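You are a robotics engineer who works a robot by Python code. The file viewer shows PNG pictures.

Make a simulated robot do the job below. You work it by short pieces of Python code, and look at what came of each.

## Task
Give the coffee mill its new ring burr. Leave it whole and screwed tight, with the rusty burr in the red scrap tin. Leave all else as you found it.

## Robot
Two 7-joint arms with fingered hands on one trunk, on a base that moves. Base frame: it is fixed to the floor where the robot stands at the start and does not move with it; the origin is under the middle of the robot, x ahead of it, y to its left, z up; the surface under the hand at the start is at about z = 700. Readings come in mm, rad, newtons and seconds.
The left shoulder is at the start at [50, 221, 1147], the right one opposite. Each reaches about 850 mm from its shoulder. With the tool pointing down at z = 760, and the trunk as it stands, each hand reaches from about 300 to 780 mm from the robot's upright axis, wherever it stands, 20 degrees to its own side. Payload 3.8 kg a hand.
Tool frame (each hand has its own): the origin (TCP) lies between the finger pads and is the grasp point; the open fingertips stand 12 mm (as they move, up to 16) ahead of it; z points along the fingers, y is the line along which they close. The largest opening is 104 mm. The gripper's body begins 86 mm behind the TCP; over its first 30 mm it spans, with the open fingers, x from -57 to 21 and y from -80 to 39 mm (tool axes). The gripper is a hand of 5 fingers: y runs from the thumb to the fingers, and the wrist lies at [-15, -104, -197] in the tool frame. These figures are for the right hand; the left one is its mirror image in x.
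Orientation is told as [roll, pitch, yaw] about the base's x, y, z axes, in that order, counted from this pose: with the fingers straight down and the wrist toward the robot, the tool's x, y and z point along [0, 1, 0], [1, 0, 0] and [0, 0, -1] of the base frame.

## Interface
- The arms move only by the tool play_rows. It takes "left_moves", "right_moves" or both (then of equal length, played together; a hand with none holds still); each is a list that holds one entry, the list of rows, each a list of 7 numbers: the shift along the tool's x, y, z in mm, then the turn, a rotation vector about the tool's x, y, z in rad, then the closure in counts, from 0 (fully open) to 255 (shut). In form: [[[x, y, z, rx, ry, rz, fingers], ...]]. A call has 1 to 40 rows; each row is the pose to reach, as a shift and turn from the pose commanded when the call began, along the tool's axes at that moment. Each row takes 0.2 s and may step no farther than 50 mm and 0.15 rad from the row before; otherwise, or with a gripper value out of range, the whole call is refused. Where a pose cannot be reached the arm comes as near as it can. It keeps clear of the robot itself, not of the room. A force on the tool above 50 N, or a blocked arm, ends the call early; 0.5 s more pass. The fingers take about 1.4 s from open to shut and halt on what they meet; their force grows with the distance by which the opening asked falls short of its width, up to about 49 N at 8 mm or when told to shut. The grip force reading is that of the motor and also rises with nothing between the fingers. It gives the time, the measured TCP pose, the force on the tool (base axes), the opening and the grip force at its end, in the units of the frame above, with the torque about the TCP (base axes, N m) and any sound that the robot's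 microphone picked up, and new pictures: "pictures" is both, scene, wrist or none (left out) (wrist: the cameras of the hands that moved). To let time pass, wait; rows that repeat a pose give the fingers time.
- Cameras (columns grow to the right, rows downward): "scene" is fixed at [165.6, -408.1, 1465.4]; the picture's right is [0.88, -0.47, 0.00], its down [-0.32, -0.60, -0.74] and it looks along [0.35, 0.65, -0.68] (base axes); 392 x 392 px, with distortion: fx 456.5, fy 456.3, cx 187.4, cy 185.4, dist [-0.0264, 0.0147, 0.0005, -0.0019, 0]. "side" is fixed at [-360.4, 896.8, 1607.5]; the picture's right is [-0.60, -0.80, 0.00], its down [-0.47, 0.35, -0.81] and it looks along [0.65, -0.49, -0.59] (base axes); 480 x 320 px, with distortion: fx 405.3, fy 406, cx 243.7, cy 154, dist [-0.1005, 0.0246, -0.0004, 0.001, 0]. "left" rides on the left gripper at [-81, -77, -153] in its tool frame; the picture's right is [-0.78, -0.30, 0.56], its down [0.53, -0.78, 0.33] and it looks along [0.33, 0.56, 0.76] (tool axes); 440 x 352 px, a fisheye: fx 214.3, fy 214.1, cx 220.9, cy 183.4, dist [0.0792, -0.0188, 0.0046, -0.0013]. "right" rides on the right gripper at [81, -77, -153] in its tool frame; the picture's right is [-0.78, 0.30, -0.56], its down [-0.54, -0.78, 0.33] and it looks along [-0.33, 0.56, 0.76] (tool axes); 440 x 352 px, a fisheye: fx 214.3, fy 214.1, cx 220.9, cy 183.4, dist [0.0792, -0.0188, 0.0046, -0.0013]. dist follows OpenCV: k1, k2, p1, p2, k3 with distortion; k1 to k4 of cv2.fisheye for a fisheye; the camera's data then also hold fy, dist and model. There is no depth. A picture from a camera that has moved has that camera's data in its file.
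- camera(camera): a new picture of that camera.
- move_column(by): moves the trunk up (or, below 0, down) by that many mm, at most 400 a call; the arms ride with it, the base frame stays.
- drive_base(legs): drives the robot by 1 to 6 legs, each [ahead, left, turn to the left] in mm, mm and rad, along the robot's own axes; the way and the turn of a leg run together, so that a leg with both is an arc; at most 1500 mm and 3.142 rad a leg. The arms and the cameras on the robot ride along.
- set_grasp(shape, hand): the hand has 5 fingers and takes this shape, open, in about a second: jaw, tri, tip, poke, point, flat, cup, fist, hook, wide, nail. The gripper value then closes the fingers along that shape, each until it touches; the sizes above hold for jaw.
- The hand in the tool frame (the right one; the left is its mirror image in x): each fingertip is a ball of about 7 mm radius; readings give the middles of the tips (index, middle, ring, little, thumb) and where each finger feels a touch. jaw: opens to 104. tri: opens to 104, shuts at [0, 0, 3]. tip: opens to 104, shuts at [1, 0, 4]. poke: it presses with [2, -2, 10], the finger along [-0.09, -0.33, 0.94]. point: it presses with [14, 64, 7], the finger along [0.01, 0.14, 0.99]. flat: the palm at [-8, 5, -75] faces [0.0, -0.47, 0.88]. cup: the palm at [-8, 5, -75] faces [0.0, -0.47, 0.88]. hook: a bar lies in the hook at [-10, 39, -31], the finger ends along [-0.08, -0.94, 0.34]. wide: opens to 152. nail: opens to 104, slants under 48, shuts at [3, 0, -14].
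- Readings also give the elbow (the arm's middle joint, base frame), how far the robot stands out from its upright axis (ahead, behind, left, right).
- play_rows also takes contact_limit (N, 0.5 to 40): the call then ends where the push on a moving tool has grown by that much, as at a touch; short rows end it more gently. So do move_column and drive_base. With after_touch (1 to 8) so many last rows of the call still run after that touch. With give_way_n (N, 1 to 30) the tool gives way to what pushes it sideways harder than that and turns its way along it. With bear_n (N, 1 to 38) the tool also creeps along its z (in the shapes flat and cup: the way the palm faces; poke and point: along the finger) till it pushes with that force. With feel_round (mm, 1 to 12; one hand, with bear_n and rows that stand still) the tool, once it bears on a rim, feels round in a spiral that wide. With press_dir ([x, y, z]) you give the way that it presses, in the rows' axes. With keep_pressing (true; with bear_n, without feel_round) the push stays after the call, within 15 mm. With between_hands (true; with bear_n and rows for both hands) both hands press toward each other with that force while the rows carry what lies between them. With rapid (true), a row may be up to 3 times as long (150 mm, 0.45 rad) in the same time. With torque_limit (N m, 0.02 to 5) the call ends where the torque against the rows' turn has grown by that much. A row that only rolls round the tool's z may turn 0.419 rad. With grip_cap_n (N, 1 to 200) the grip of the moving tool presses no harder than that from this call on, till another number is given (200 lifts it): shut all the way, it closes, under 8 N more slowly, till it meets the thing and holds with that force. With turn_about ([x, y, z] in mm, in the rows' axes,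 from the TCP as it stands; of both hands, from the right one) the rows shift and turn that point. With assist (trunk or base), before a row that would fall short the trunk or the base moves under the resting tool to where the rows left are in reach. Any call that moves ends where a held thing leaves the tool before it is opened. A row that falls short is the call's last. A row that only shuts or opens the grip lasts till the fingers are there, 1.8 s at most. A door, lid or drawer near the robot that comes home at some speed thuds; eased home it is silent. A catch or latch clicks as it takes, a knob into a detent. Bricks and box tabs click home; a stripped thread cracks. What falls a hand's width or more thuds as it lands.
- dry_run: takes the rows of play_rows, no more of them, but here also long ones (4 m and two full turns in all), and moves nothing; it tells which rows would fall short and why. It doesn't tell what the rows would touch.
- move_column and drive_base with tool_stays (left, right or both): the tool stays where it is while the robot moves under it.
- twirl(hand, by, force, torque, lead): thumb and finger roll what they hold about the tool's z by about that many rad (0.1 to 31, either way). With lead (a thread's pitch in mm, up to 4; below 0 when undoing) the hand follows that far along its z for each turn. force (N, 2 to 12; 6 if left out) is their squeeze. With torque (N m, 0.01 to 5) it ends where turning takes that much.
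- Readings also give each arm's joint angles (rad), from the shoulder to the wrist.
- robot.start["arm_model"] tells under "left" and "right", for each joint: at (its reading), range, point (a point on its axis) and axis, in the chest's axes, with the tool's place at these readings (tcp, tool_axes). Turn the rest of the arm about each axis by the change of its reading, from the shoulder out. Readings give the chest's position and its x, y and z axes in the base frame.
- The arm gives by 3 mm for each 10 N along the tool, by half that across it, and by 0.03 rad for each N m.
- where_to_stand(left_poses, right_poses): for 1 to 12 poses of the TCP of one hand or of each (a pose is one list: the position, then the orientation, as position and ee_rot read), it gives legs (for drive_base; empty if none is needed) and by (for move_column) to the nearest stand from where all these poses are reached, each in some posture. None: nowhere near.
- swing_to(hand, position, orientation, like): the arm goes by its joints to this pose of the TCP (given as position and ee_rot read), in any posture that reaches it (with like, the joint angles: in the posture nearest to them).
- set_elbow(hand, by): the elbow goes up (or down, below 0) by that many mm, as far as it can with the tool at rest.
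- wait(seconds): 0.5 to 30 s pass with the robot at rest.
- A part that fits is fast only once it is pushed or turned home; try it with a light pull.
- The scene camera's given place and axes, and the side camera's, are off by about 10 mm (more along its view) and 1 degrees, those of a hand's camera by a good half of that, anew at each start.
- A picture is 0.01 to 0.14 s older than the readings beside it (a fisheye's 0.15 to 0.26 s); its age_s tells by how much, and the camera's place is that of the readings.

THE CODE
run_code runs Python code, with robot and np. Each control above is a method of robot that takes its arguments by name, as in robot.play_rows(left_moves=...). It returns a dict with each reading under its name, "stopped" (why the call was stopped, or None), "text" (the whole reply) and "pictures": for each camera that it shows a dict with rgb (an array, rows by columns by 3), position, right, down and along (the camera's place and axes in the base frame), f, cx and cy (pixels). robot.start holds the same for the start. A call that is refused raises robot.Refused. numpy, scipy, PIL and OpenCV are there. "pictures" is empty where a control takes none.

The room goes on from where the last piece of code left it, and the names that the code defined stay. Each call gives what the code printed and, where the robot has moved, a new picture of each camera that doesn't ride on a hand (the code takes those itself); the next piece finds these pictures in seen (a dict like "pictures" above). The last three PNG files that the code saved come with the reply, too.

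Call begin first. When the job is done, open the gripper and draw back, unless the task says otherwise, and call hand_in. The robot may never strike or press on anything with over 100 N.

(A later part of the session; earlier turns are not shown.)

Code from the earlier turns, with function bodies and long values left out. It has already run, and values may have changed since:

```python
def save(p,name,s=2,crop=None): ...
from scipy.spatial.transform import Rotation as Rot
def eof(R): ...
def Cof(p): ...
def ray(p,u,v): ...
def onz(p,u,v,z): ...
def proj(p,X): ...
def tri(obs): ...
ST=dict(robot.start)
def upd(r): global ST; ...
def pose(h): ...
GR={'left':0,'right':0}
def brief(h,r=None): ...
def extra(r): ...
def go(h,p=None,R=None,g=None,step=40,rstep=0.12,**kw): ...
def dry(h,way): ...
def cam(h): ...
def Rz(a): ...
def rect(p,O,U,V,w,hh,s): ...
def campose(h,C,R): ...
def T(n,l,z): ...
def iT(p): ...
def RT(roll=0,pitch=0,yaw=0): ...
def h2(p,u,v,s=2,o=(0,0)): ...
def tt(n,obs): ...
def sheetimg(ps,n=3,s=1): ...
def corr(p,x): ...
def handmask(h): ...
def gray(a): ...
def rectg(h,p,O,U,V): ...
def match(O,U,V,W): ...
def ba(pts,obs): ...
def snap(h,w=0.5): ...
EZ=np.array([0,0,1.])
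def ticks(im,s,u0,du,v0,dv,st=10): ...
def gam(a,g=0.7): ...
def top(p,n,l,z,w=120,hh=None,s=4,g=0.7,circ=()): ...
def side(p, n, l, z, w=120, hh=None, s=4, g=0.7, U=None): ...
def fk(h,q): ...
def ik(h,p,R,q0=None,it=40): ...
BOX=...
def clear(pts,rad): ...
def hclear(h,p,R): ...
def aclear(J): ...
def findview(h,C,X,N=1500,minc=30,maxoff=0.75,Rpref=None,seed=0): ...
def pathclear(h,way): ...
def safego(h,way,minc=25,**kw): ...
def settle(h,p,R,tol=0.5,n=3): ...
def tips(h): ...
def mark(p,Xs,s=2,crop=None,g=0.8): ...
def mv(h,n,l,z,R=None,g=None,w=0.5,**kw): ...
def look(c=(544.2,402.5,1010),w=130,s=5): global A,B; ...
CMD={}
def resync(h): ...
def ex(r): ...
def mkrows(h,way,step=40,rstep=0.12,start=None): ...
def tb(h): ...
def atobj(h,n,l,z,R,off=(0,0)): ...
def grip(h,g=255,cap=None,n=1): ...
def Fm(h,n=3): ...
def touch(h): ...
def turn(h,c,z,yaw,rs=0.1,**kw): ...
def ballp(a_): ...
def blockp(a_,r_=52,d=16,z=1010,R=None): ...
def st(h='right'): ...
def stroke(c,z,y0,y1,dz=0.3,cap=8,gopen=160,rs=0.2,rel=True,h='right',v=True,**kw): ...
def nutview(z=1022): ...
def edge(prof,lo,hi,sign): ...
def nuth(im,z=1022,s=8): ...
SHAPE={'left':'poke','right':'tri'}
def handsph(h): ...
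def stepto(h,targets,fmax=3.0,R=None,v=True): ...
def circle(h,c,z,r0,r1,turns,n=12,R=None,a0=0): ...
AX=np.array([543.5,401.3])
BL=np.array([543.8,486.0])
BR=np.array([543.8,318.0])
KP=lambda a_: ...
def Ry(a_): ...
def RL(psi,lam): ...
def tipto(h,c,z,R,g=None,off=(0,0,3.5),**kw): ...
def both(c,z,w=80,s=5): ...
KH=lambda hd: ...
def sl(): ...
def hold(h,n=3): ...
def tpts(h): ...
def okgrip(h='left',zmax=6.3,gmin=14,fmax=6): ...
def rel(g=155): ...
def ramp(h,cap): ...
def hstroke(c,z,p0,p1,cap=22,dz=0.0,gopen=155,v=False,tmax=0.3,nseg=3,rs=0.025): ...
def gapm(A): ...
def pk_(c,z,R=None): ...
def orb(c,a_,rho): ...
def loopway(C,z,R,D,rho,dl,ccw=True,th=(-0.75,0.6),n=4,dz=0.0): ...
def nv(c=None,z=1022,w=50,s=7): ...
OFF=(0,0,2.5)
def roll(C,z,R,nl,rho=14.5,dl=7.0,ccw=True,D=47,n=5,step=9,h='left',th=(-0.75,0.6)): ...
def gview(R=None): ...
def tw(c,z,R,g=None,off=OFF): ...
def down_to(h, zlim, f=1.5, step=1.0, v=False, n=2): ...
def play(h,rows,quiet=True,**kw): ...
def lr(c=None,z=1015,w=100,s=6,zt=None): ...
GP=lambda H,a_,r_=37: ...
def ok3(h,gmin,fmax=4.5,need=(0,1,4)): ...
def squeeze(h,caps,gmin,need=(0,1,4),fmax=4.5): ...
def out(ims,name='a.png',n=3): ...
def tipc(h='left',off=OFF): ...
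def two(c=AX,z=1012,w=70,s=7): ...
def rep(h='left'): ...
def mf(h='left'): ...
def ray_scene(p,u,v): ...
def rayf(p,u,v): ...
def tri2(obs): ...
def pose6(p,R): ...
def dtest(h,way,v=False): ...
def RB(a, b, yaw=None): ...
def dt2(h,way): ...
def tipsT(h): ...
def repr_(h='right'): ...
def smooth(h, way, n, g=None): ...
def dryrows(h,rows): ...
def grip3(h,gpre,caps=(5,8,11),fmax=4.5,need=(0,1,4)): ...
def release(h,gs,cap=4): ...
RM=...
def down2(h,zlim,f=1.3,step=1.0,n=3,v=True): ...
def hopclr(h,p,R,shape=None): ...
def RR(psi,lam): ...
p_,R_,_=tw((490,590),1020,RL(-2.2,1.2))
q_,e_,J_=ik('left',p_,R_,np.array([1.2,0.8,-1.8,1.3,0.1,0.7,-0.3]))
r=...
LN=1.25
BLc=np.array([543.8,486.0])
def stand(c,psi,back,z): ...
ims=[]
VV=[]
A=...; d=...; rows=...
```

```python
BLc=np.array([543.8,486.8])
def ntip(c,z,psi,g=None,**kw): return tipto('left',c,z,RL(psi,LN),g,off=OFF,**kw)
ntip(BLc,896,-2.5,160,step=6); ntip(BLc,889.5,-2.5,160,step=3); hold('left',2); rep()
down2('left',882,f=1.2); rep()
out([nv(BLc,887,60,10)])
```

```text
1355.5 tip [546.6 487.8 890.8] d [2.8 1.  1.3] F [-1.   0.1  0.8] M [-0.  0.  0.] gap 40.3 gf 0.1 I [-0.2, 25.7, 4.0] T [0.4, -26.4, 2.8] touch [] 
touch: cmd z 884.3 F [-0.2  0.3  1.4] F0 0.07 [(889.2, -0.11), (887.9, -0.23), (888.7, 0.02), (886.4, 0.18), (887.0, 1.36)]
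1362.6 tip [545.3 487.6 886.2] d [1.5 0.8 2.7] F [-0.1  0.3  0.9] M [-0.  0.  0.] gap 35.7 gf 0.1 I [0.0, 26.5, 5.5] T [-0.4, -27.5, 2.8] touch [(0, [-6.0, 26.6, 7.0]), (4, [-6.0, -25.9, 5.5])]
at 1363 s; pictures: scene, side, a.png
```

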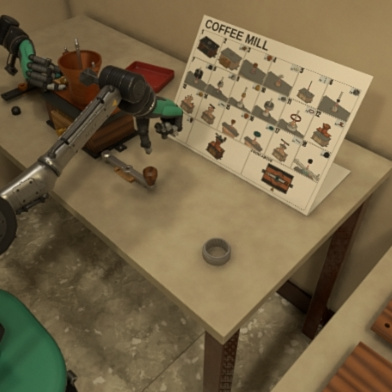

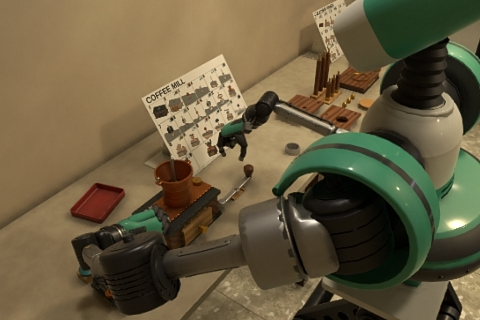

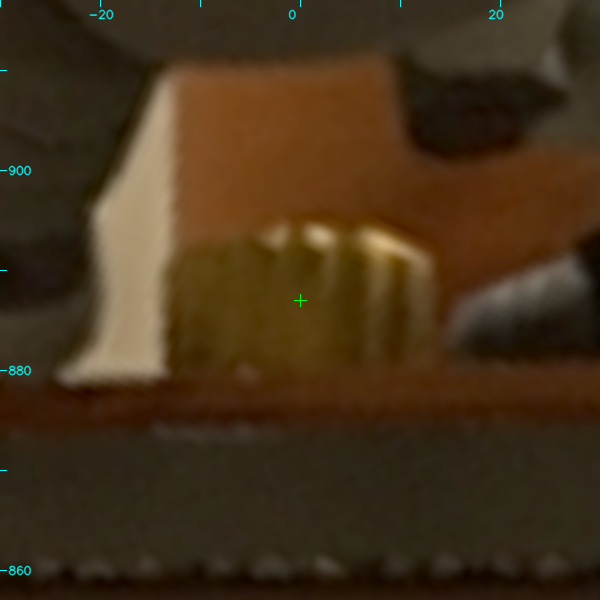

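```python
BLc=np.array([542.3,486.0]); ZN=885.6
def pin(h,cap,gpre=172):
    play(h,[[0,0,0,0,0,0,gpre]],grip_cap_n=5)
    play(h,[[0,0,0,0,0,0,255]],grip_cap_n=5); hold(h,2)
    c=5
    while True:
        t=tpts(h)
        if t[0] is None or t[4] is None: hold(h,3); t=tpts(h)
        if t[0] is None or t[4] is None or t[0][1]-t[4][1]<PW-4 or np.linalg.norm(mf(h))>7 or max(t[0][2],t[4][2])>8 or ST.get('stopped'): print('bad pinch at',c,end=' '); rep(h); return False
        if c>=cap: return True
        c=min(cap,c*1.7); play(h,[[0,0,0,0,0,0,255]]*3,grip_cap_n=c)
PW=26
ntip(BLc,ZN+1,-2.55,160,step=3); ntip(BLc,ZN,-2.55,160,step=3); hold('left',2); rep()
if pin('left',22):
    rep()
    for psi in np.arange(-2.47,-1.9,0.08):
        ntip(BLc,ZN,psi,rstep=0.025); hold('left',3); print(round(psi,2),end=' '); sl()
        t=tpts('left')
        if t[0] is None or t[4] is None or abs(ST['left_moment'][2])>0.45 or np.linalg.norm(mf())>10: break
out([nv(BLc,887,60,10)])
```

```text
1364.6 tip [542.7 486.6 886.5] d [0.4 0.6 0.9] F [-0.5  0.6 -0.2] M [-0. -0. -0.] gap 40.0 gf 0.0 I [-0.1, 27.5, 4.1] T [0.4, -27.2, 2.6] touch [] 
1370.0 tip [544.1 484.1 887.1] d [ 1.8 -1.9  1.5] F [ 3.5 -1.2  0.1] M [-0.  0. -0.] gap 18.6 gf 22.5 I [-0.4, 14.5, 3.1] T [1.2, -20.6, 3.3] touch [(0, [-0.8, 10.2, 2.8]), (4, [-0.5, -14.9, 0.5])] 
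-2.47 1371.7 d [ 2.4 -1.9  1.8] z 888.2 psi -2.47 F [ 5.  -2.4 -0.7] Mz -0.04 gap 18.4 gf 22.1  [[-1.3, 10.6, 3.2], [-0.1, -14.4, 1.2]] | RF [ 0.1 -0.3  0.1] 
-2.39 1373.6 d [ 2.5 -1.7  0.1] z 886.5 psi -2.4 F [ 4.8 -2.4 -0.4] Mz -0.05 gap 18.4 gf 22.2  [[-1.1, 11.3, 2.8], [-0.1, -15.6, 1.2]] | RF [ 0.  -0.2 -0.6] 
-2.31 1375.4 d [ 2.7 -1.6  0.2] z 886.6 psi -2.31 F [ 5.3 -2.1 -0.1] Mz -0.03 gap 18.3 gf 22.1  [[-0.8, 11.0, 3.3], [0.2, -15.0, 1.6]] | RF [0.7 0.6 0.7] 
-2.23 1377.1 d [ 3.1 -1.5  0.2] z 886.6 psi -2.23 F [ 4.5 -2.  -0.5] Mz -0.02 gap 18.3 gf 22.9  [[-0.4, 10.8, 3.5], [-0.1, -14.4, 1.4]] | RF [ 0.2 -1.1 -1. ] 
-2.15 1378.8 d [ 3.1 -1.3  0.2] z 886.6 psi -2.16 F [ 7.4 -2.8 -0.2] Mz -0.04 gap 18.3 gf 22.4  [[-0.8, 11.0, 3.0], [0.3, -15.1, 0.4]] | RF [-0.4  1.2 -0.6] 
-2.07 1380.5 d [ 3.5 -1.1  0.2] z 886.6 psi -2.07 F [ 7.9 -3.4 -1. ] Mz -0.08 gap 18.3 gf 22.7  [[-0.3, 10.2, 3.2], [-0.5, -15.2, 1.6]] | RF [-0.1 -0.8 -0.6] 
-1.99 1382.2 d [ 4.  -0.7  1.2] z 887.6 psi -1.99 F [ 7.7 -2.3  0.2] Mz 0.0 gap 18.3 gf 22.0  [[-2.5, 10.1, 2.6], [-1.4, -14.5, 1.2]] | RF [-0.  -0.1 -0.5] 
-1.91 1383.9 d [ 4.3 -0.6  1.2] z 887.6 psi -1.92 F [ 7.7 -0.8 -0.3] Mz -0.04 gap 18.2 gf 21.9  [[-1.9, 10.8, 2.5], [-1.3, -14.0, 0.8]] | RF [ 0.1  0.8 -0.5]
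at 1384 s; pictures: scene, side, a.png
```

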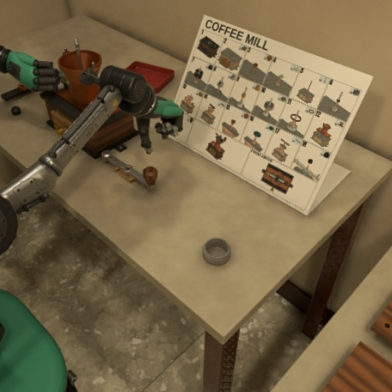

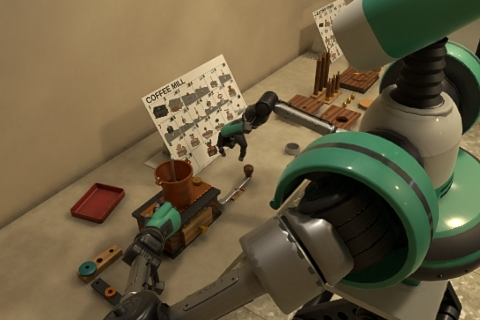

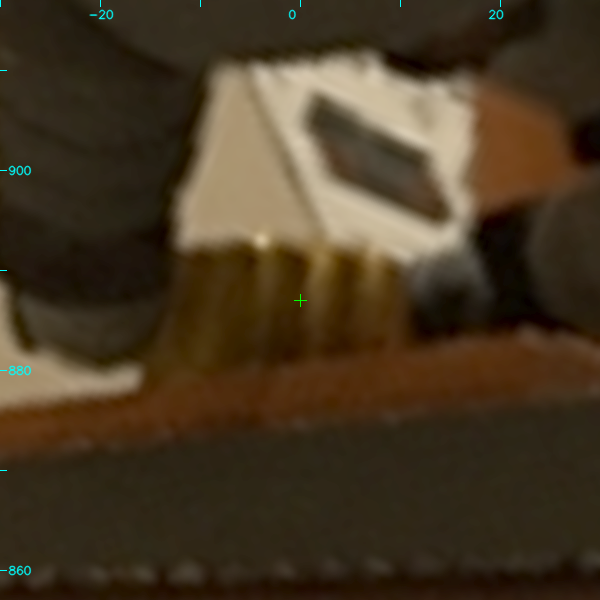

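```python
BLc=np.array([544.5,485.7])
release('left',(175,162),cap=6); rep()
RN2=RL(-2.25,LN)
ntip(BLc,887,-2.25,162,rstep=0.08); hold('left',2); rep()
f=ST['left_fingertips']; DD=f[0][1]-f[4][1]; print('D',DD)
ims=[nv(BLc,887,60,9)]
w=loopway(BLc,887,RN2,DD,16.5,4.0,True,th=(-0.75,0.6),n=5)
for i,wp in enumerate(w):
    play('left',mkrows('left',[wp],step=9)); print(i,iT(ST['left_ft_force']),ST['left_moment'][2],[(k,t) for k,t in enumerate(tpts('left')) if t is not None])
    if np.linalg.norm(ST['left_ft_force'])>16: break
ntip(BLc,887,-2.25,162); hold('left',2); ims.append(nv(BLc,887,60,9)); out(ims)
```

```text
1387.9 tip [546.  485.9 888.3] d [ 3.7 -0.1  2.7] F [-0.4 -0.5 -0.4] M [ 0. -0.  0.] gap 37.0 gf 0.1 I [0.1, 25.7, 3.6] T [0.7, -26.7, 2.8] touch [] 
1389.8 tip [546.7 484.7 887.7] d [ 2.3 -0.9  0.7] F [-0.1 -0.7  0. ] M [-0.  0.  0.] gap 37.0 gf 0.0 I [0.1, 25.7, 3.6] T [0.7, -26.7, 2.8] touch [] 
D 52.4
0 [-3.3 -2.   0.1] -0.03 [(0, [0.8, 25.7, 6.4])]
1 [-5.8 -1.4  1.1] -0.1 [(0, [1.7, 23.2, 6.6])]
2 [-5.5 -4.2 -0.4] -0.09 [(0, [0.2, 22.3, 5.0])]
3 [-5.  -5.4 -0.5] -0.03 [(0, [-1.5, 23.2, 2.8])]
4 [-4.4 -6.3 -0.6] 0.02 [(0, [-1.4, 24.5, -2.2])]
5 [ 0.2 -1.   0. ] 0.0 []
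6 [3.2 3.  0.9] -0.06 [(4, [0.0, -28.1, -4.2])]
7 [5.7 2.5 0.8] -0.09 [(4, [-0.4, -26.0, -2.0])]
8 [7.1 3.6 1. ] -0.03 [(4, [1.0, -23.7, 2.8])]
9 [5.  6.3 1.1] 0.05 [(4, [-0.5, -23.2, 4.3])]
10 [2.3 8.8 1. ] 0.14 [(4, [-1.0, -23.3, 6.7])]
11 [ 0.4  0.8 -0.4] 0.02 [(4, [1.4, -13.0, 5.3])]
at 1401 s; pictures: scene, side, a.png
```

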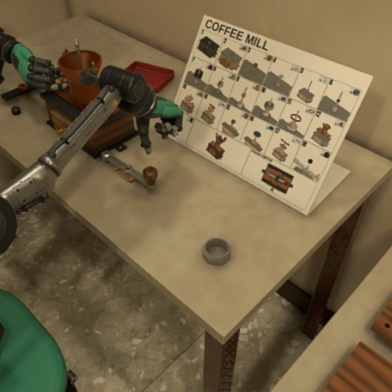

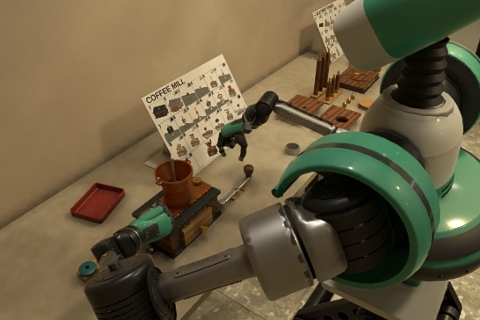

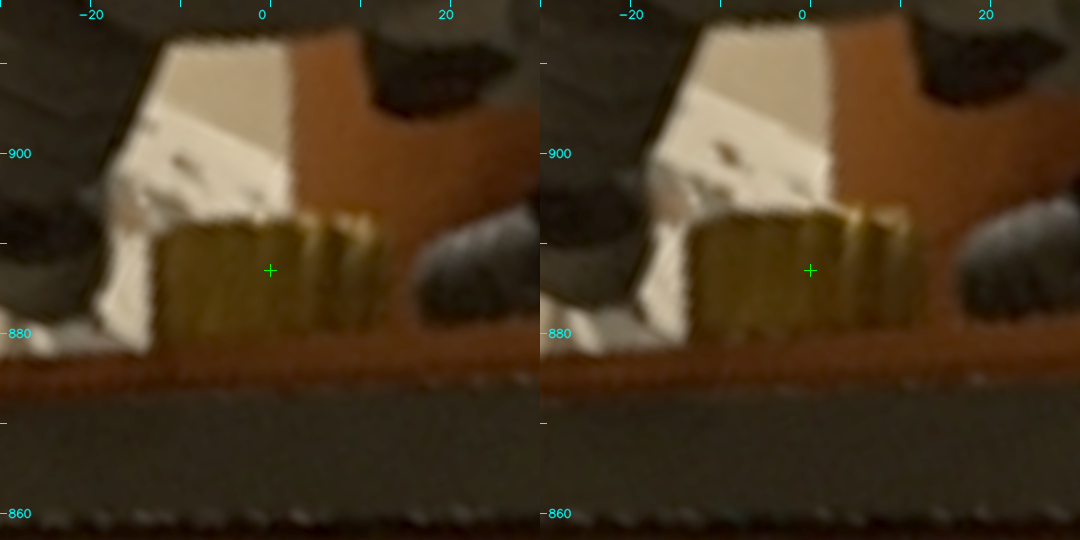

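```python
def rollN(c,z,psi,nl,ccw=True,g=162,rho=16.5,dl=4.0,h='left'):
    f=ST[h+'_fingertips']; D_=f[0][1]-f[4][1]
    ok=roll(c,z,RL(psi,LN),nl,rho=rho,dl=dl,ccw=ccw,D=D_,n=5,step=9,h=h)
    return ok
ims=ims[-1:]
for k in range(3):
    ok=rollN(BLc,887,-2.25,4); ntip(BLc,887,-2.25,162); hold('left',2); rep(); ims.append(nv(BLc,887,60,9))
    if not ok: break
out(ims,n=2)
```

```text
1415.9 tip [544.4 485.1 889. ] d [-0.1 -0.6  2. ] F [-0.4 -0.8  0.1] M [ 0. -0.  0.] gap 38.9 gf 0.1 I [-0.3, 26.1, 4.0] T [-0.2, -27.2, 2.8] touch [] 
1432.5 tip [545.2 486.5 890.1] d [0.7 0.8 3.1] F [-0.5 -0.5  0.2] M [0.1 0.  0. ] gap 36.5 gf 0.1 I [-0.3, 26.1, 4.0] T [-0.1, -26.8, 3.0] touch [] 
1449.2 tip [545.6 484.1 887.5] d [ 1.1 -1.6  0.5] F [-0.5 -0.2 -1. ] M [-0. -0. -0.] gap 38.0 gf 0.1 I [-0.3, 26.1, 4.0] T [0.5, -27.0, 2.8] touch []
at 1449 s; pictures: scene, side, a.png
```

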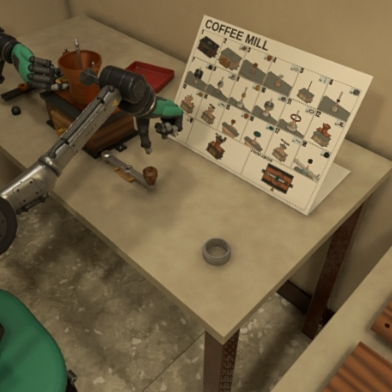

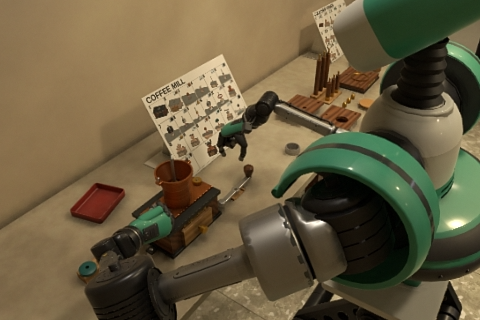

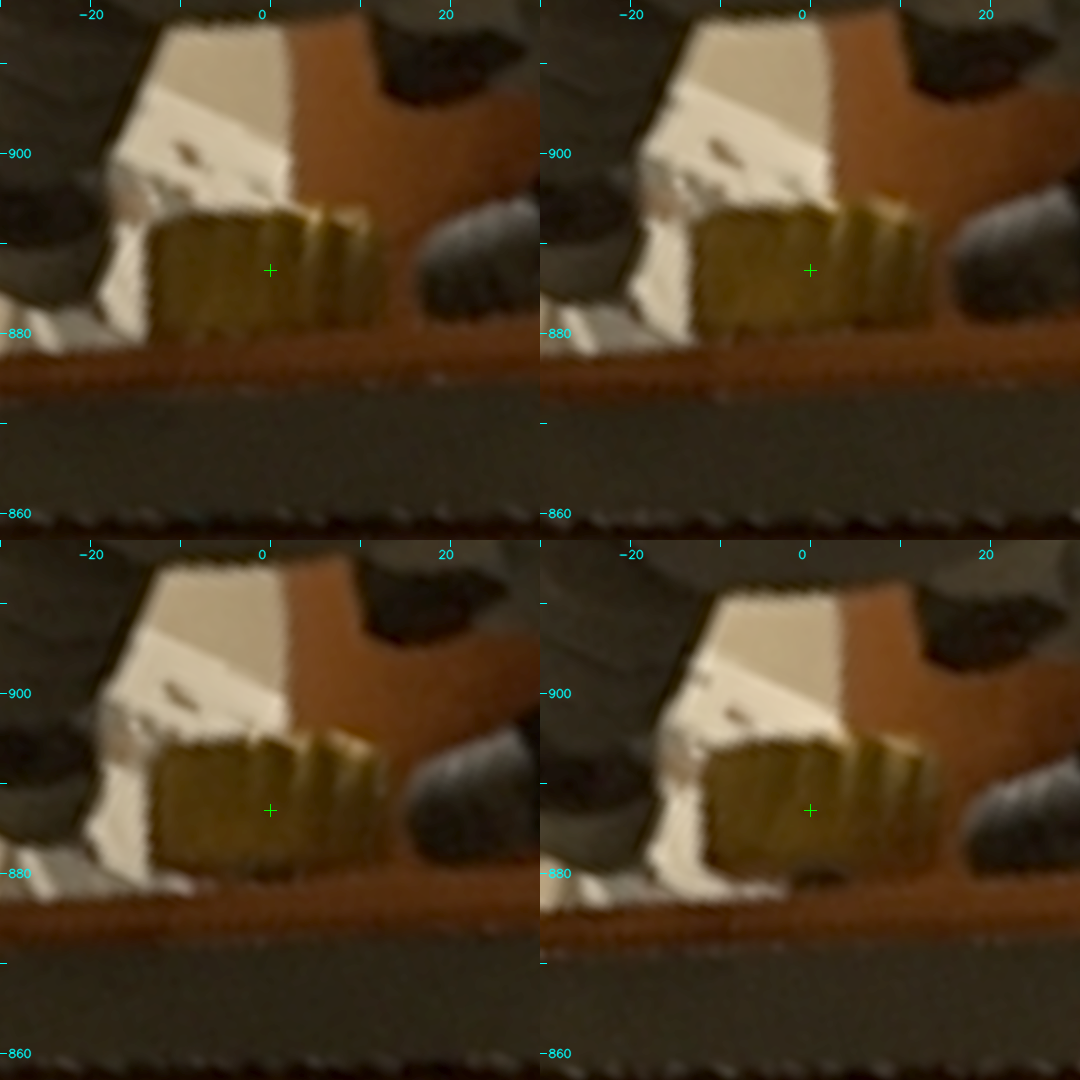

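```python
ims=ims[-1:]
for k in range(3):
    ok=rollN(BLc,888,-2.25,3); ntip(BLc,887,-2.25,162); hold('left',2); ims.append(nv(BLc,887,60,9))
    if not ok: break
out(ims,n=2)
```

```text
at 1487 s; pictures: scene, side, a.png
```

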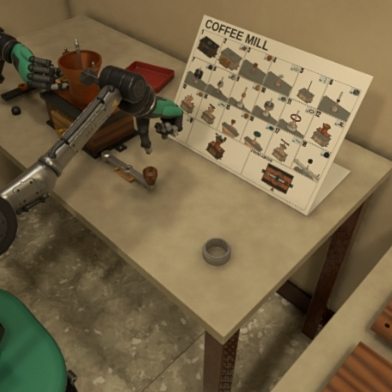

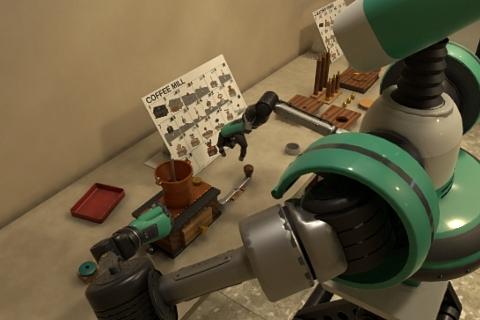

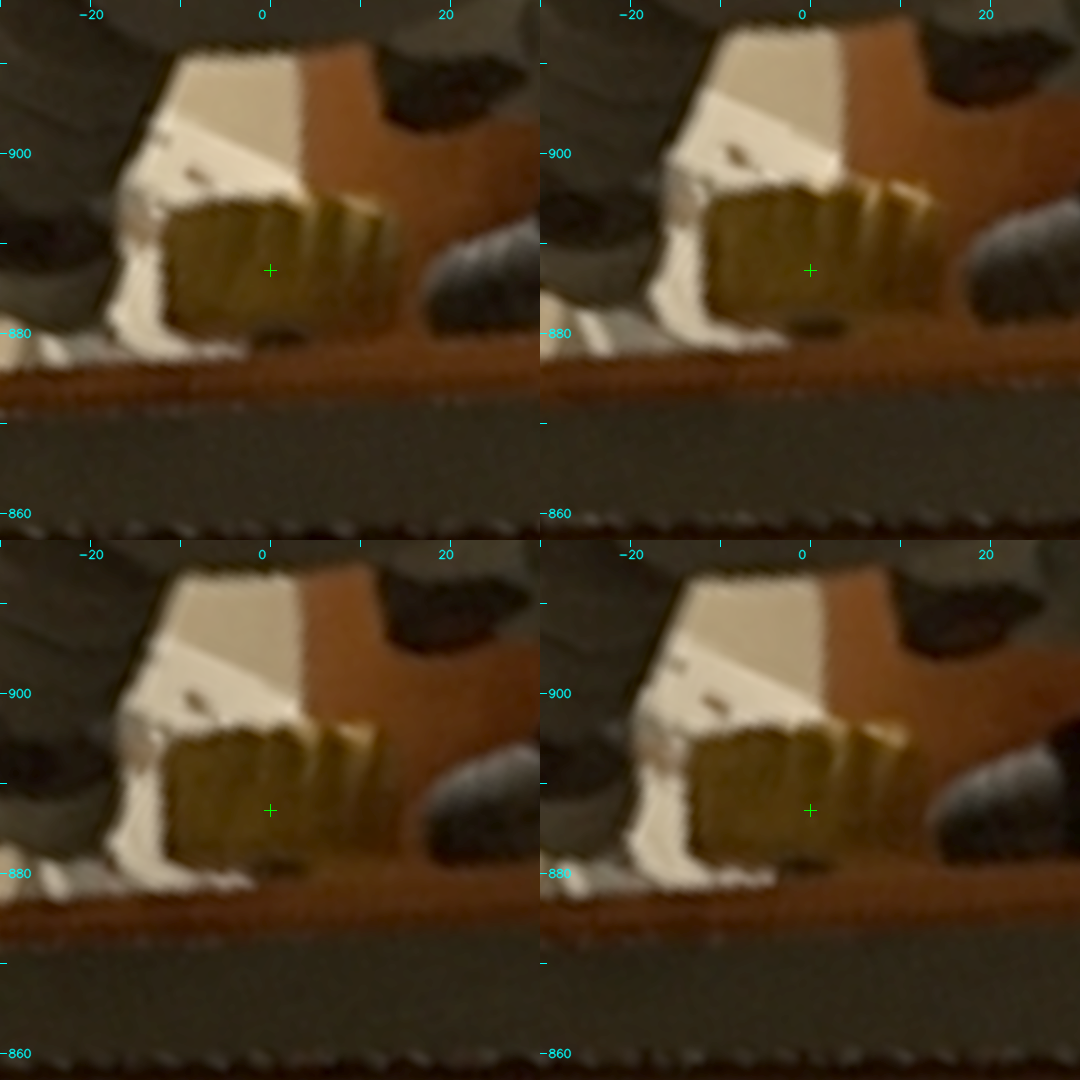

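```python
PSL=-2.05
ntip(BLc,888.7,PSL,162,rstep=0.08); hold('left',2); rep()
if pin('left',12):
    rep(); NL=dict(tip=tipc(),cmd=(BLc.copy(),888.7,PSL),touch=tpts('left'))
    ims=[nv(BLc,890,60,9)]
    ntip(BLc+[0.5,0],893,PSL,step=1.5); hold('left',4); rep(); print(mf()); ims.append(nv(BLc,890,60,9)); out(ims)
```

```text
1488.8 tip [545.2 486.4 889.4] d [0.7 0.7 0.7] F [ 1.   0.5 -0.8] M [ 0. -0.  0.] gap 37.3 gf 0.0 I [0.1, 24.9, 4.4] T [-0.2, -26.5, 2.9] touch [] 
1492.9 tip [545.3 486.3 889.7] d [0.8 0.6 1. ] F [ 0.5 -0.2  0.9] M [-0. -0. -0.] gap 21.0 gf 11.7 I [-1.3, 16.0, 3.6] T [0.2, -18.9, 3.0] touch [(0, [-1.3, 12.3, 4.0]), (4, [-0.2, -13.9, 2.7])] 
1494.8 tip [546.3 486.  894.1] d [1.3 0.3 1.1] F [-0.6 -0.3 -0.8] M [-0. -0.  0.] gap 20.8 gf 12.2 I [-1.3, 16.0, 3.6] T [-1.1, -19.1, 3.3] touch [(0, [-1.6, 11.7, 4.2]), (4, [-0.9, -14.0, 2.9])] 
[-0.5  0.5 -0.7]
at 1495 s; pictures: scene, side, a.png
```

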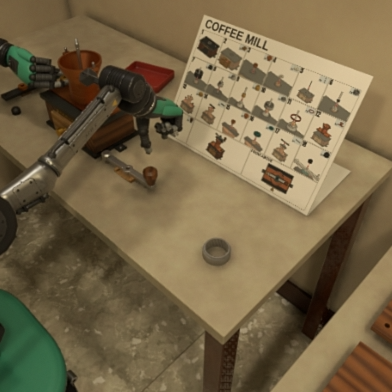

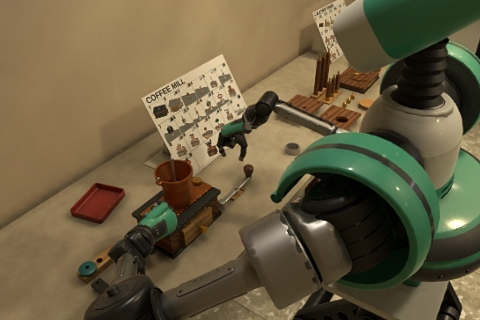

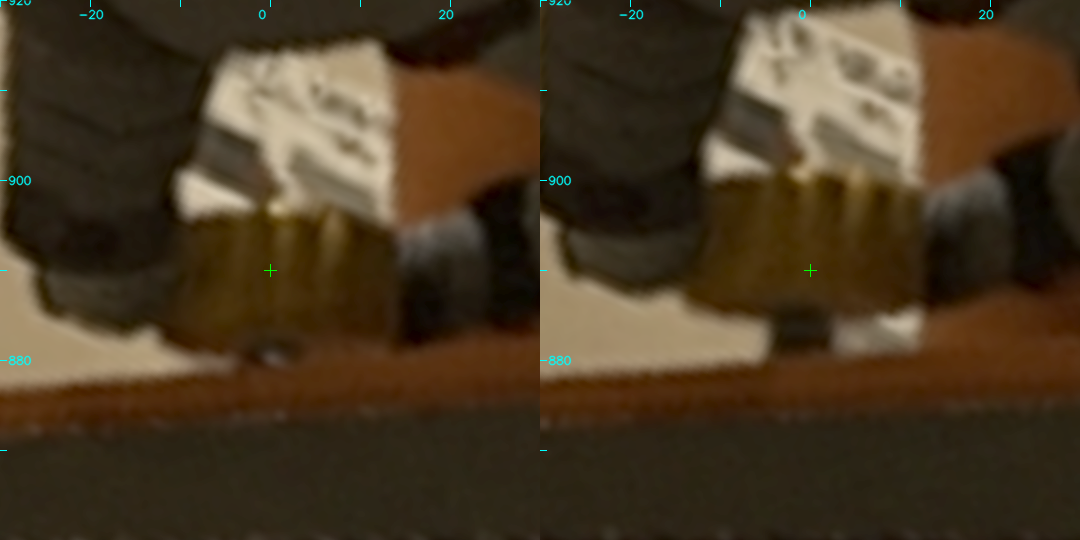

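```python
ntip(BLc+[0.5,0],908,PSL,step=2); hold('left',3); rep(); ims=[nv(BLc,898,60,9)]
t=tpts('left')
if t[0] is not None and t[4] is not None and abs(t[0][0]-t[4][0])<3 and mf()[2]>-2:
    PK1=np.array([437.0,522.0]); 
    W_=[tw((500,505),912,RL(-1.98,LN))[:2],tw(PK1,905,RL(-1.87,LN))[:2],tw(PK1,795,RL(-1.87,LN))[:2]]
    rows=smooth('left',W_,26); d=dryrows('left',rows); print(d)
    if 'every row' in d:
        play('left',rows); hold('left',2); rep(); print(ST['left_joint angles']); ims.append(nv(PK1,795,60,9))
out(ims)
```

```text
1497.5 tip [546.1 485.5 908.9] d [ 1.1 -0.2  0.9] F [-0.2 -1.1  0.1] M [ 0.  0. -0.] gap 20.8 gf 12.3 I [-1.3, 16.0, 3.6] T [-1.1, -19.1, 3.3] touch [(0, [-0.7, 11.6, 4.3]), (4, [-0.6, -14.4, 2.7])] 
every row is in reach
1503.6 tip [438.  522.3 796.4] d [1.  0.3 1.4] F [ 0.  -0.5 -1.3] M [0. 0. 0.] gap 22.5 gf 12.3 I [-1.7, 16.9, 3.6] T [0.0, -19.4, 1.9] touch [(0, [-0.9, 12.5, 4.2]), (4, [-1.3, -14.2, 1.7])] 
[0.449, 0.955, -1.314, 1.571, 0.422, 0.45, -1.051]
at 1504 s; pictures: scene, side, a.png
```

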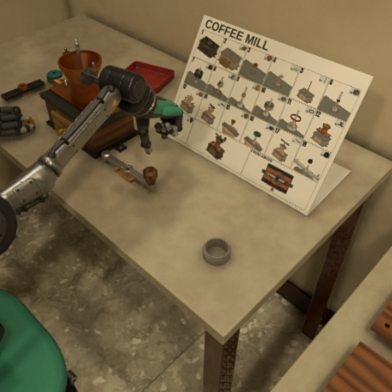

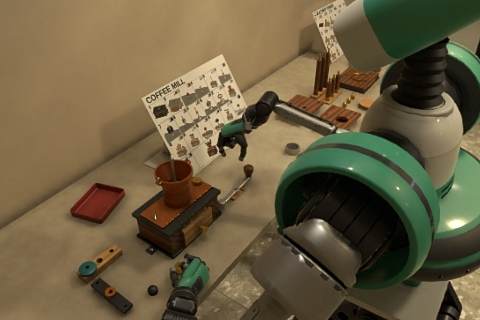

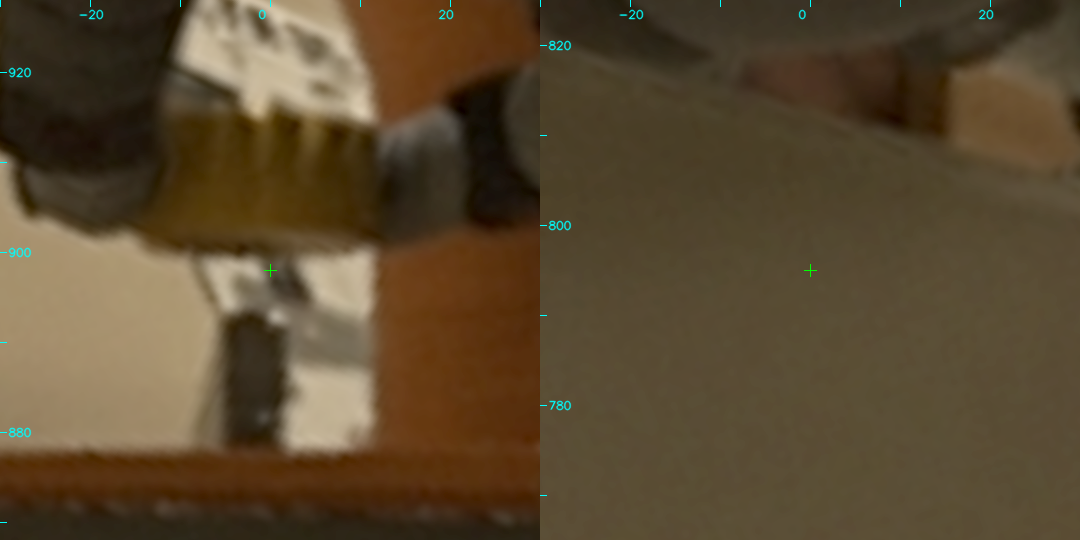

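```python
ntip(PK1,790,-1.87,step=2); 
down2('left',782,f=1.5); rep(); NLP=dict(tip=tipc(),cmdp=CMD['left'][0].copy(),R=CMD['left'][1].copy())
go('left',CMD['left'][0]+EZ*0.7,CMD['left'][1],None)
release('left',(182,160),cap=4); rep()
ntip(PK1,830,-1.87,step=5); ntip(PK1,900,-1.87,step=15); hold('left',1)
A=snap('left'); out([top(A,*PK1,792,80,80,7)]); save(A,'l.png',2)
```

```text
touch: cmd z 786.8 F [-0.3  0.7  1.9] F0 -0.59 [(790.6, -0.47), (789.6, -0.59), (789.3, -0.2), (788.4, 1.91)]
1509.1 tip [438.3 521.6 787.6] d [ 1.3 -0.4  1.6] F [ 0.1 -0.   1.8] M [-0.   0.  -0.1] gap 22.5 gf 12.0 I [-1.7, 16.9, 3.6] T [0.0, -19.4, 1.9] touch [(0, [-0.7, 12.5, 4.3]), (4, [-0.2, -14.2, 1.4])] 
1513.0 tip [438.4 521.6 787.4] d [ 1.4 -0.3  0.7] F [0.4 0.6 0.8] M [-0.1  0.  -0. ] gap 39.8 gf 0.1 I [0.0, 25.3, 4.0] T [0.0, -27.2, 3.3] touch []
at 1518 s; pictures: scene, side, a.png, l.png
```

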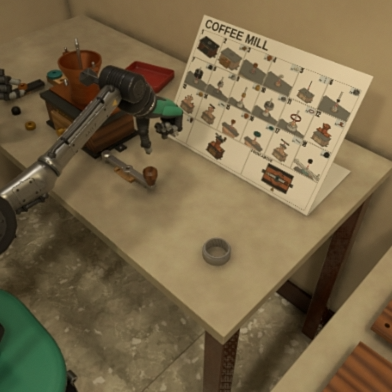

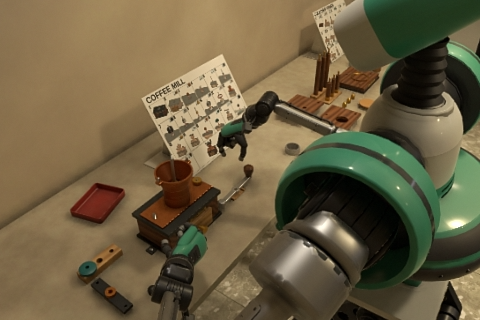

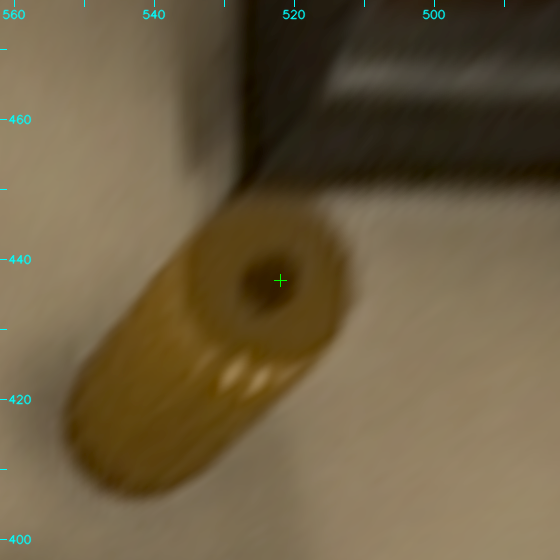

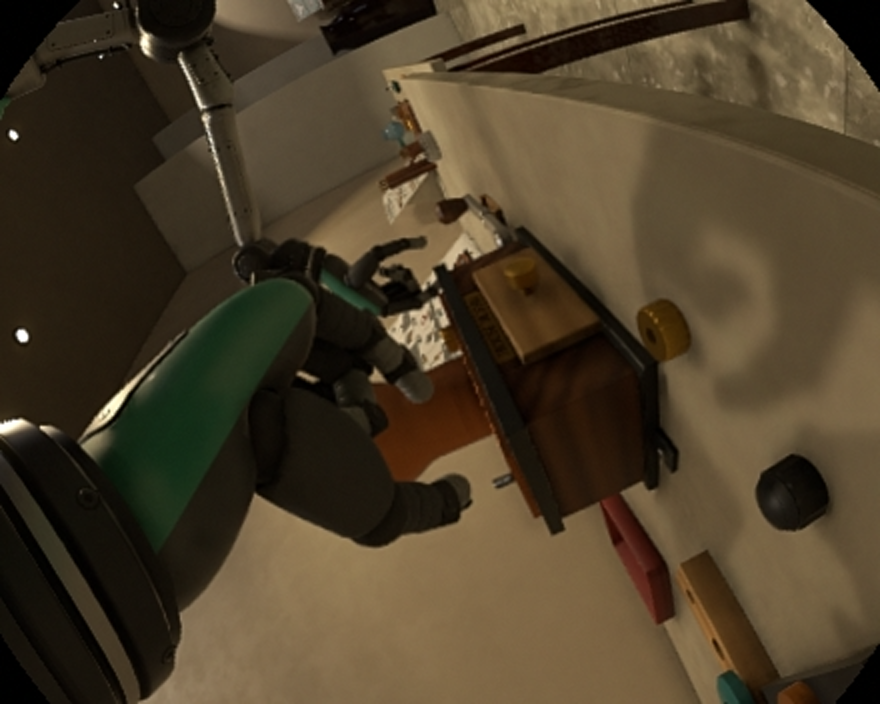

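```python
play('right',smooth('right',[(T(520,100,930),RT(0,0,0.2)),(T(500,0,950),RT(0,0,0.2))],12)); hold('right',1)
BRc=np.array([543.8,317.5])
W_=[tw((440,480),940,RL(-1.6,LN))[:2],tw((450,380),940,RL(-1.25,LN))[:2],stand(BRc,-1.1,60,925),stand(BRc,-1.1,32,897)]
rows=smooth('left',W_,26); d=dryrows('left',rows); print(d)
q=np.array(ST['left_joint angles']); p_,R_=CMD['left']
for row in rows[::3]:
    q,e,J=ik('left',p_+R_@row[:3],R_@Rot.from_rotvec(row[3:6]).as_matrix(),q); print(np.round(q,2),round(e,3),aclear(J))
if 'every row' in d:
    play('left',rows); hold('left',2); rep(); print(ST['left_joint angles']); out([nv(BRc,887,70,9)])
```

```text
every row is in reach
[ 0.5  1.2 -1.2  2.   0.5  0.2 -1. ] 0.002 (np.float64(154.52937009445455), 'table')
[ 0.2  1.1 -0.9  2.   0.7  0.1 -1.3] 0.0 (np.float64(170.56837666839166), 'table')
[-0.2  0.7 -0.4  2.2  0.6 -0.3 -1.5] 0.001 (np.float64(200.46050980911284), 'table')
[-0.3  0.2 -0.4  2.1  0.2 -0.5 -1.5] 0.0 (np.float64(201.69421789569805), 'hop')
[-0.4 -0.1 -0.5  2.1 -0.1 -0.4 -1.5] 0.002 (np.float64(198.48152659988722), 'hop')
[-0.3 -0.3 -0.5  1.9 -0.5 -0.3 -1.3] 0.001 (np.float64(188.45241213057918), 'hop')
[-0.2 -0.3 -0.6  1.7 -1.  -0.4 -0.7] 0.0 (np.float64(173.18398373150924), 'hop')
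[-0.1 -0.3 -0.6  1.5 -1.2 -0.5 -0.5] 0.001 (np.float64(155.74038371986572), 'base')
[-0.  -0.3 -0.6  1.4 -1.2 -0.5 -0.4] 0.0 (np.float64(136.3787481503997), 'base')
1528.1 tip [515.5 302.6 898.8] d [ 0.2 -0.3  1.8] F [-0.2 -0.5 -0.6] M [ 0. -0.  0.] gap 39.8 gf 0.1 I [0.0, 25.3, 4.0] T [0.0, -27.2, 3.3] touch [] 
[0.572, 0.096, -1.304, 1.45, -0.77, -1.031, 0.106]
at 1528 s; pictures: scene, side, a.png
```

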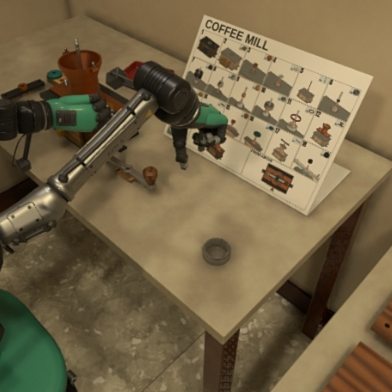

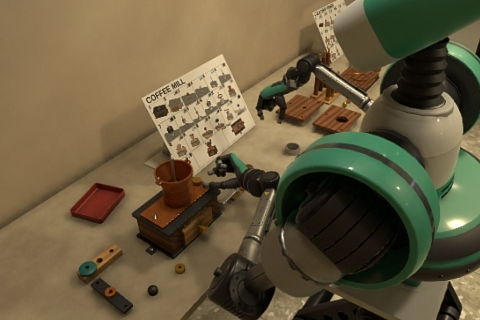

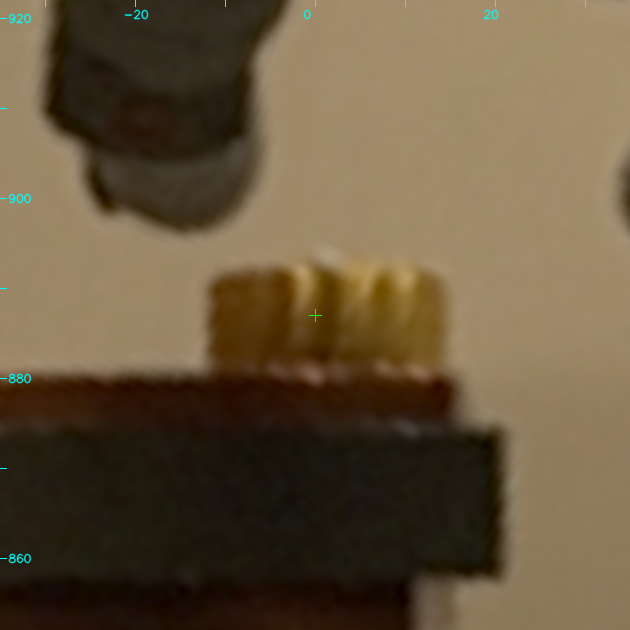

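```python
BRc=np.array([543.8,316.8])
ntip(BRc,896,-1.3,162,step=6,rstep=0.06); ntip(BRc,886,-1.3,162,step=3); hold('left',3); rep()
if np.linalg.norm(mf())<2.5 and pin('left',22):
    rep()
    for psi in (-1.27,-1.24,-1.21,-1.18,-1.12,-1.05,-0.95,-0.85):
        ntip(BRc,886,psi,rstep=0.025); hold('left',2); print(round(psi,2),end=' '); sl()
        t=tpts('left')
        if t[0] is None or t[4] is None or abs(ST['left_moment'][2])>0.45 or np.linalg.norm(mf())>10: break
out([nv(BRc,887,60,10)])
```

```text
1531.5 tip [543.6 316.9 888.2] d [-0.2  0.1  2.2] F [-0.   0.6  0.4] M [0. 0. 0.] gap 39.8 gf 0.1 I [0.0, 25.3, 4.0] T [0.0, -27.2, 3.3] touch [] 
1537.0 tip [543.6 317.1 888.7] d [-0.2  0.3  2.7] F [ 0.3 -0.1  1.7] M [-0. -0.  0.] gap 19.7 gf 22.2 I [-1.8, 15.7, 3.0] T [-0.1, -18.4, 2.8] touch [(0, [-2.0, 12.2, 4.0]), (4, [-1.0, -12.5, 3.2])] 
-1.27 1538.0 d [0.8 1.3 3.1] z 889.9 psi -1.27 F [1.6 1.  1.5] Mz 0.0 gap 19.6 gf 21.5  [[-1.6, 13.1, 4.0], [-0.4, -13.1, 2.8]] | RF [ 0.7  0.3 -0.6] 
-1.24 1539.1 d [1.  1.5 3.2] z 890.0 psi -1.24 F [ 0.7 -1.2  2.6] Mz -0.01 gap 19.5 gf 22.3  [[-1.8, 13.4, 4.0], [-0.1, -12.3, 2.5]] | RF [-0.2 -0.4 -0.9] 
-1.21 1540.2 d [0.9 1.5 3.4] z 890.2 psi -1.21 F [2.1 0.6 1.9] Mz -0.02 gap 19.3 gf 21.7  [[-2.0, 12.7, 4.3], [-1.4, -13.5, 3.3]] | RF [ 0.   0.  -0.3] 
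-1.18 1541.3 d [1.1 1.3 3.3] z 890.1 psi -1.18 F [1.2 2.9 1.9] Mz -0.03 gap 19.2 gf 22.1  [[-1.7, 13.3, 3.7], [-0.5, -12.7, 2.6]] | RF [-0.   0.5 -0.1] 
-1.12 1542.9 d [1.  1.2 3.3] z 890.1 psi -1.13 F [0.6 1.1 4.2] Mz -0.02 gap 19.0 gf 21.9  [[-2.1, 13.3, 3.2], [-0.3, -13.4, 2.5]] | RF [-0.4  0.4 -0.6] 
-1.05 1544.4 d [0.4 0.1 4.6] z 891.4 psi -1.06 F [1.8 1.5 3.7] Mz -0.03 gap 18.7 gf 22.0  [[-1.8, 11.5, 4.1], [-0.7, -13.6, 2.8]] | RF [-0.  -0.1  0.7] 
-0.95 1546.1 d [ 1.  -0.1  3.8] z 890.6 psi -0.95 F [0.5 3.3 5.8] Mz -0.03 gap 19.4 gf 21.8  [[-4.6, 12.0, 4.4], [-3.3, -14.1, 3.0]] | RF [0.2 0.  0.2] 
-0.85 1548.0 d [1.3 0.7 3.3] z 890.1 psi -0.85 F [2.5 1.7 0. ] Mz 0.02 gap 18.9 gf 22.2  [[-0.4, 13.3, 3.8], [-2.0, -13.2, 2.9]] | RF [0.  0.4 0.8]
at 1548 s; pictures: scene, side, a.png
```

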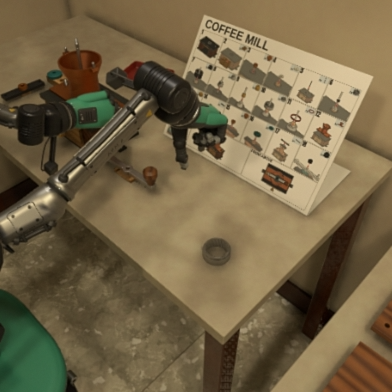

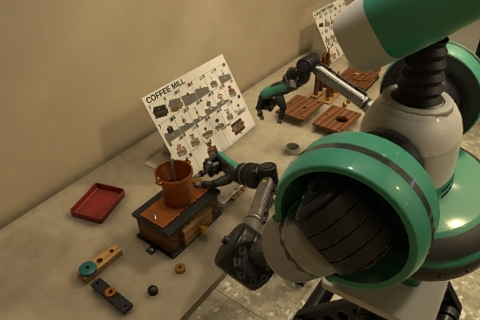

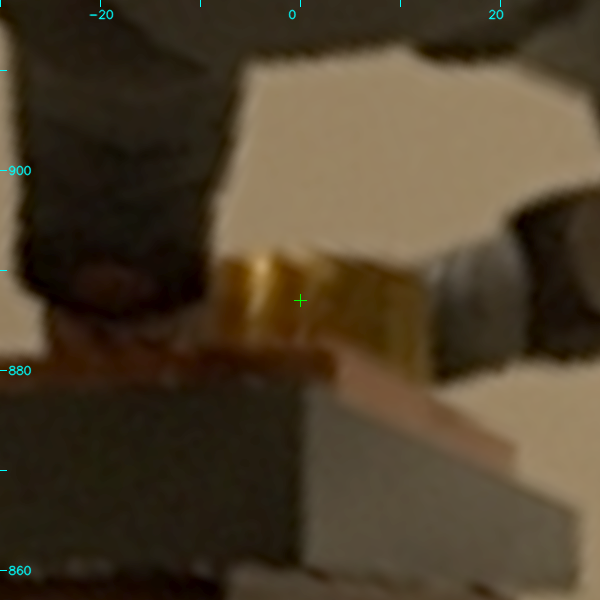

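```python
release('left',(175,162),cap=6)
ntip(BRc,885.5,-1.1,162,rstep=0.08); hold('left',3); rep()
ims=[nv(BRc,887,60,8)]
for k,(nl,z) in enumerate([(6,885.5),(6,886),(4,886.5),(3,887),(3,887)]):
    ok=rollN(BRc,z,-1.1,nl); ntip(BRc,887,-1.1,162); hold('left',2); ims.append(nv(BRc,887,60,8))
    if not ok: break
rep(); out(ims,n=3)
```

```text
1553.3 tip [543.3 317.1 888. ] d [-0.5  0.3  2.5] F [-0.2 -0.4  0. ] M [0. 0. 0.] gap 35.1 gf 0.0 I [-0.7, 25.9, 5.0] T [0.8, -26.9, 2.6] touch [] 
1643.8 tip [542.8 316.5 889.5] d [-1.  -0.3  2.5] F [-0.2 -0.4 -0.4] M [0. 0. 0.] gap 37.5 gf 0.0 I [0.4, 27.0, 4.2] T [-0.1, -26.7, 2.4] touch []
at 1644 s; pictures: scene, side, a.png
```

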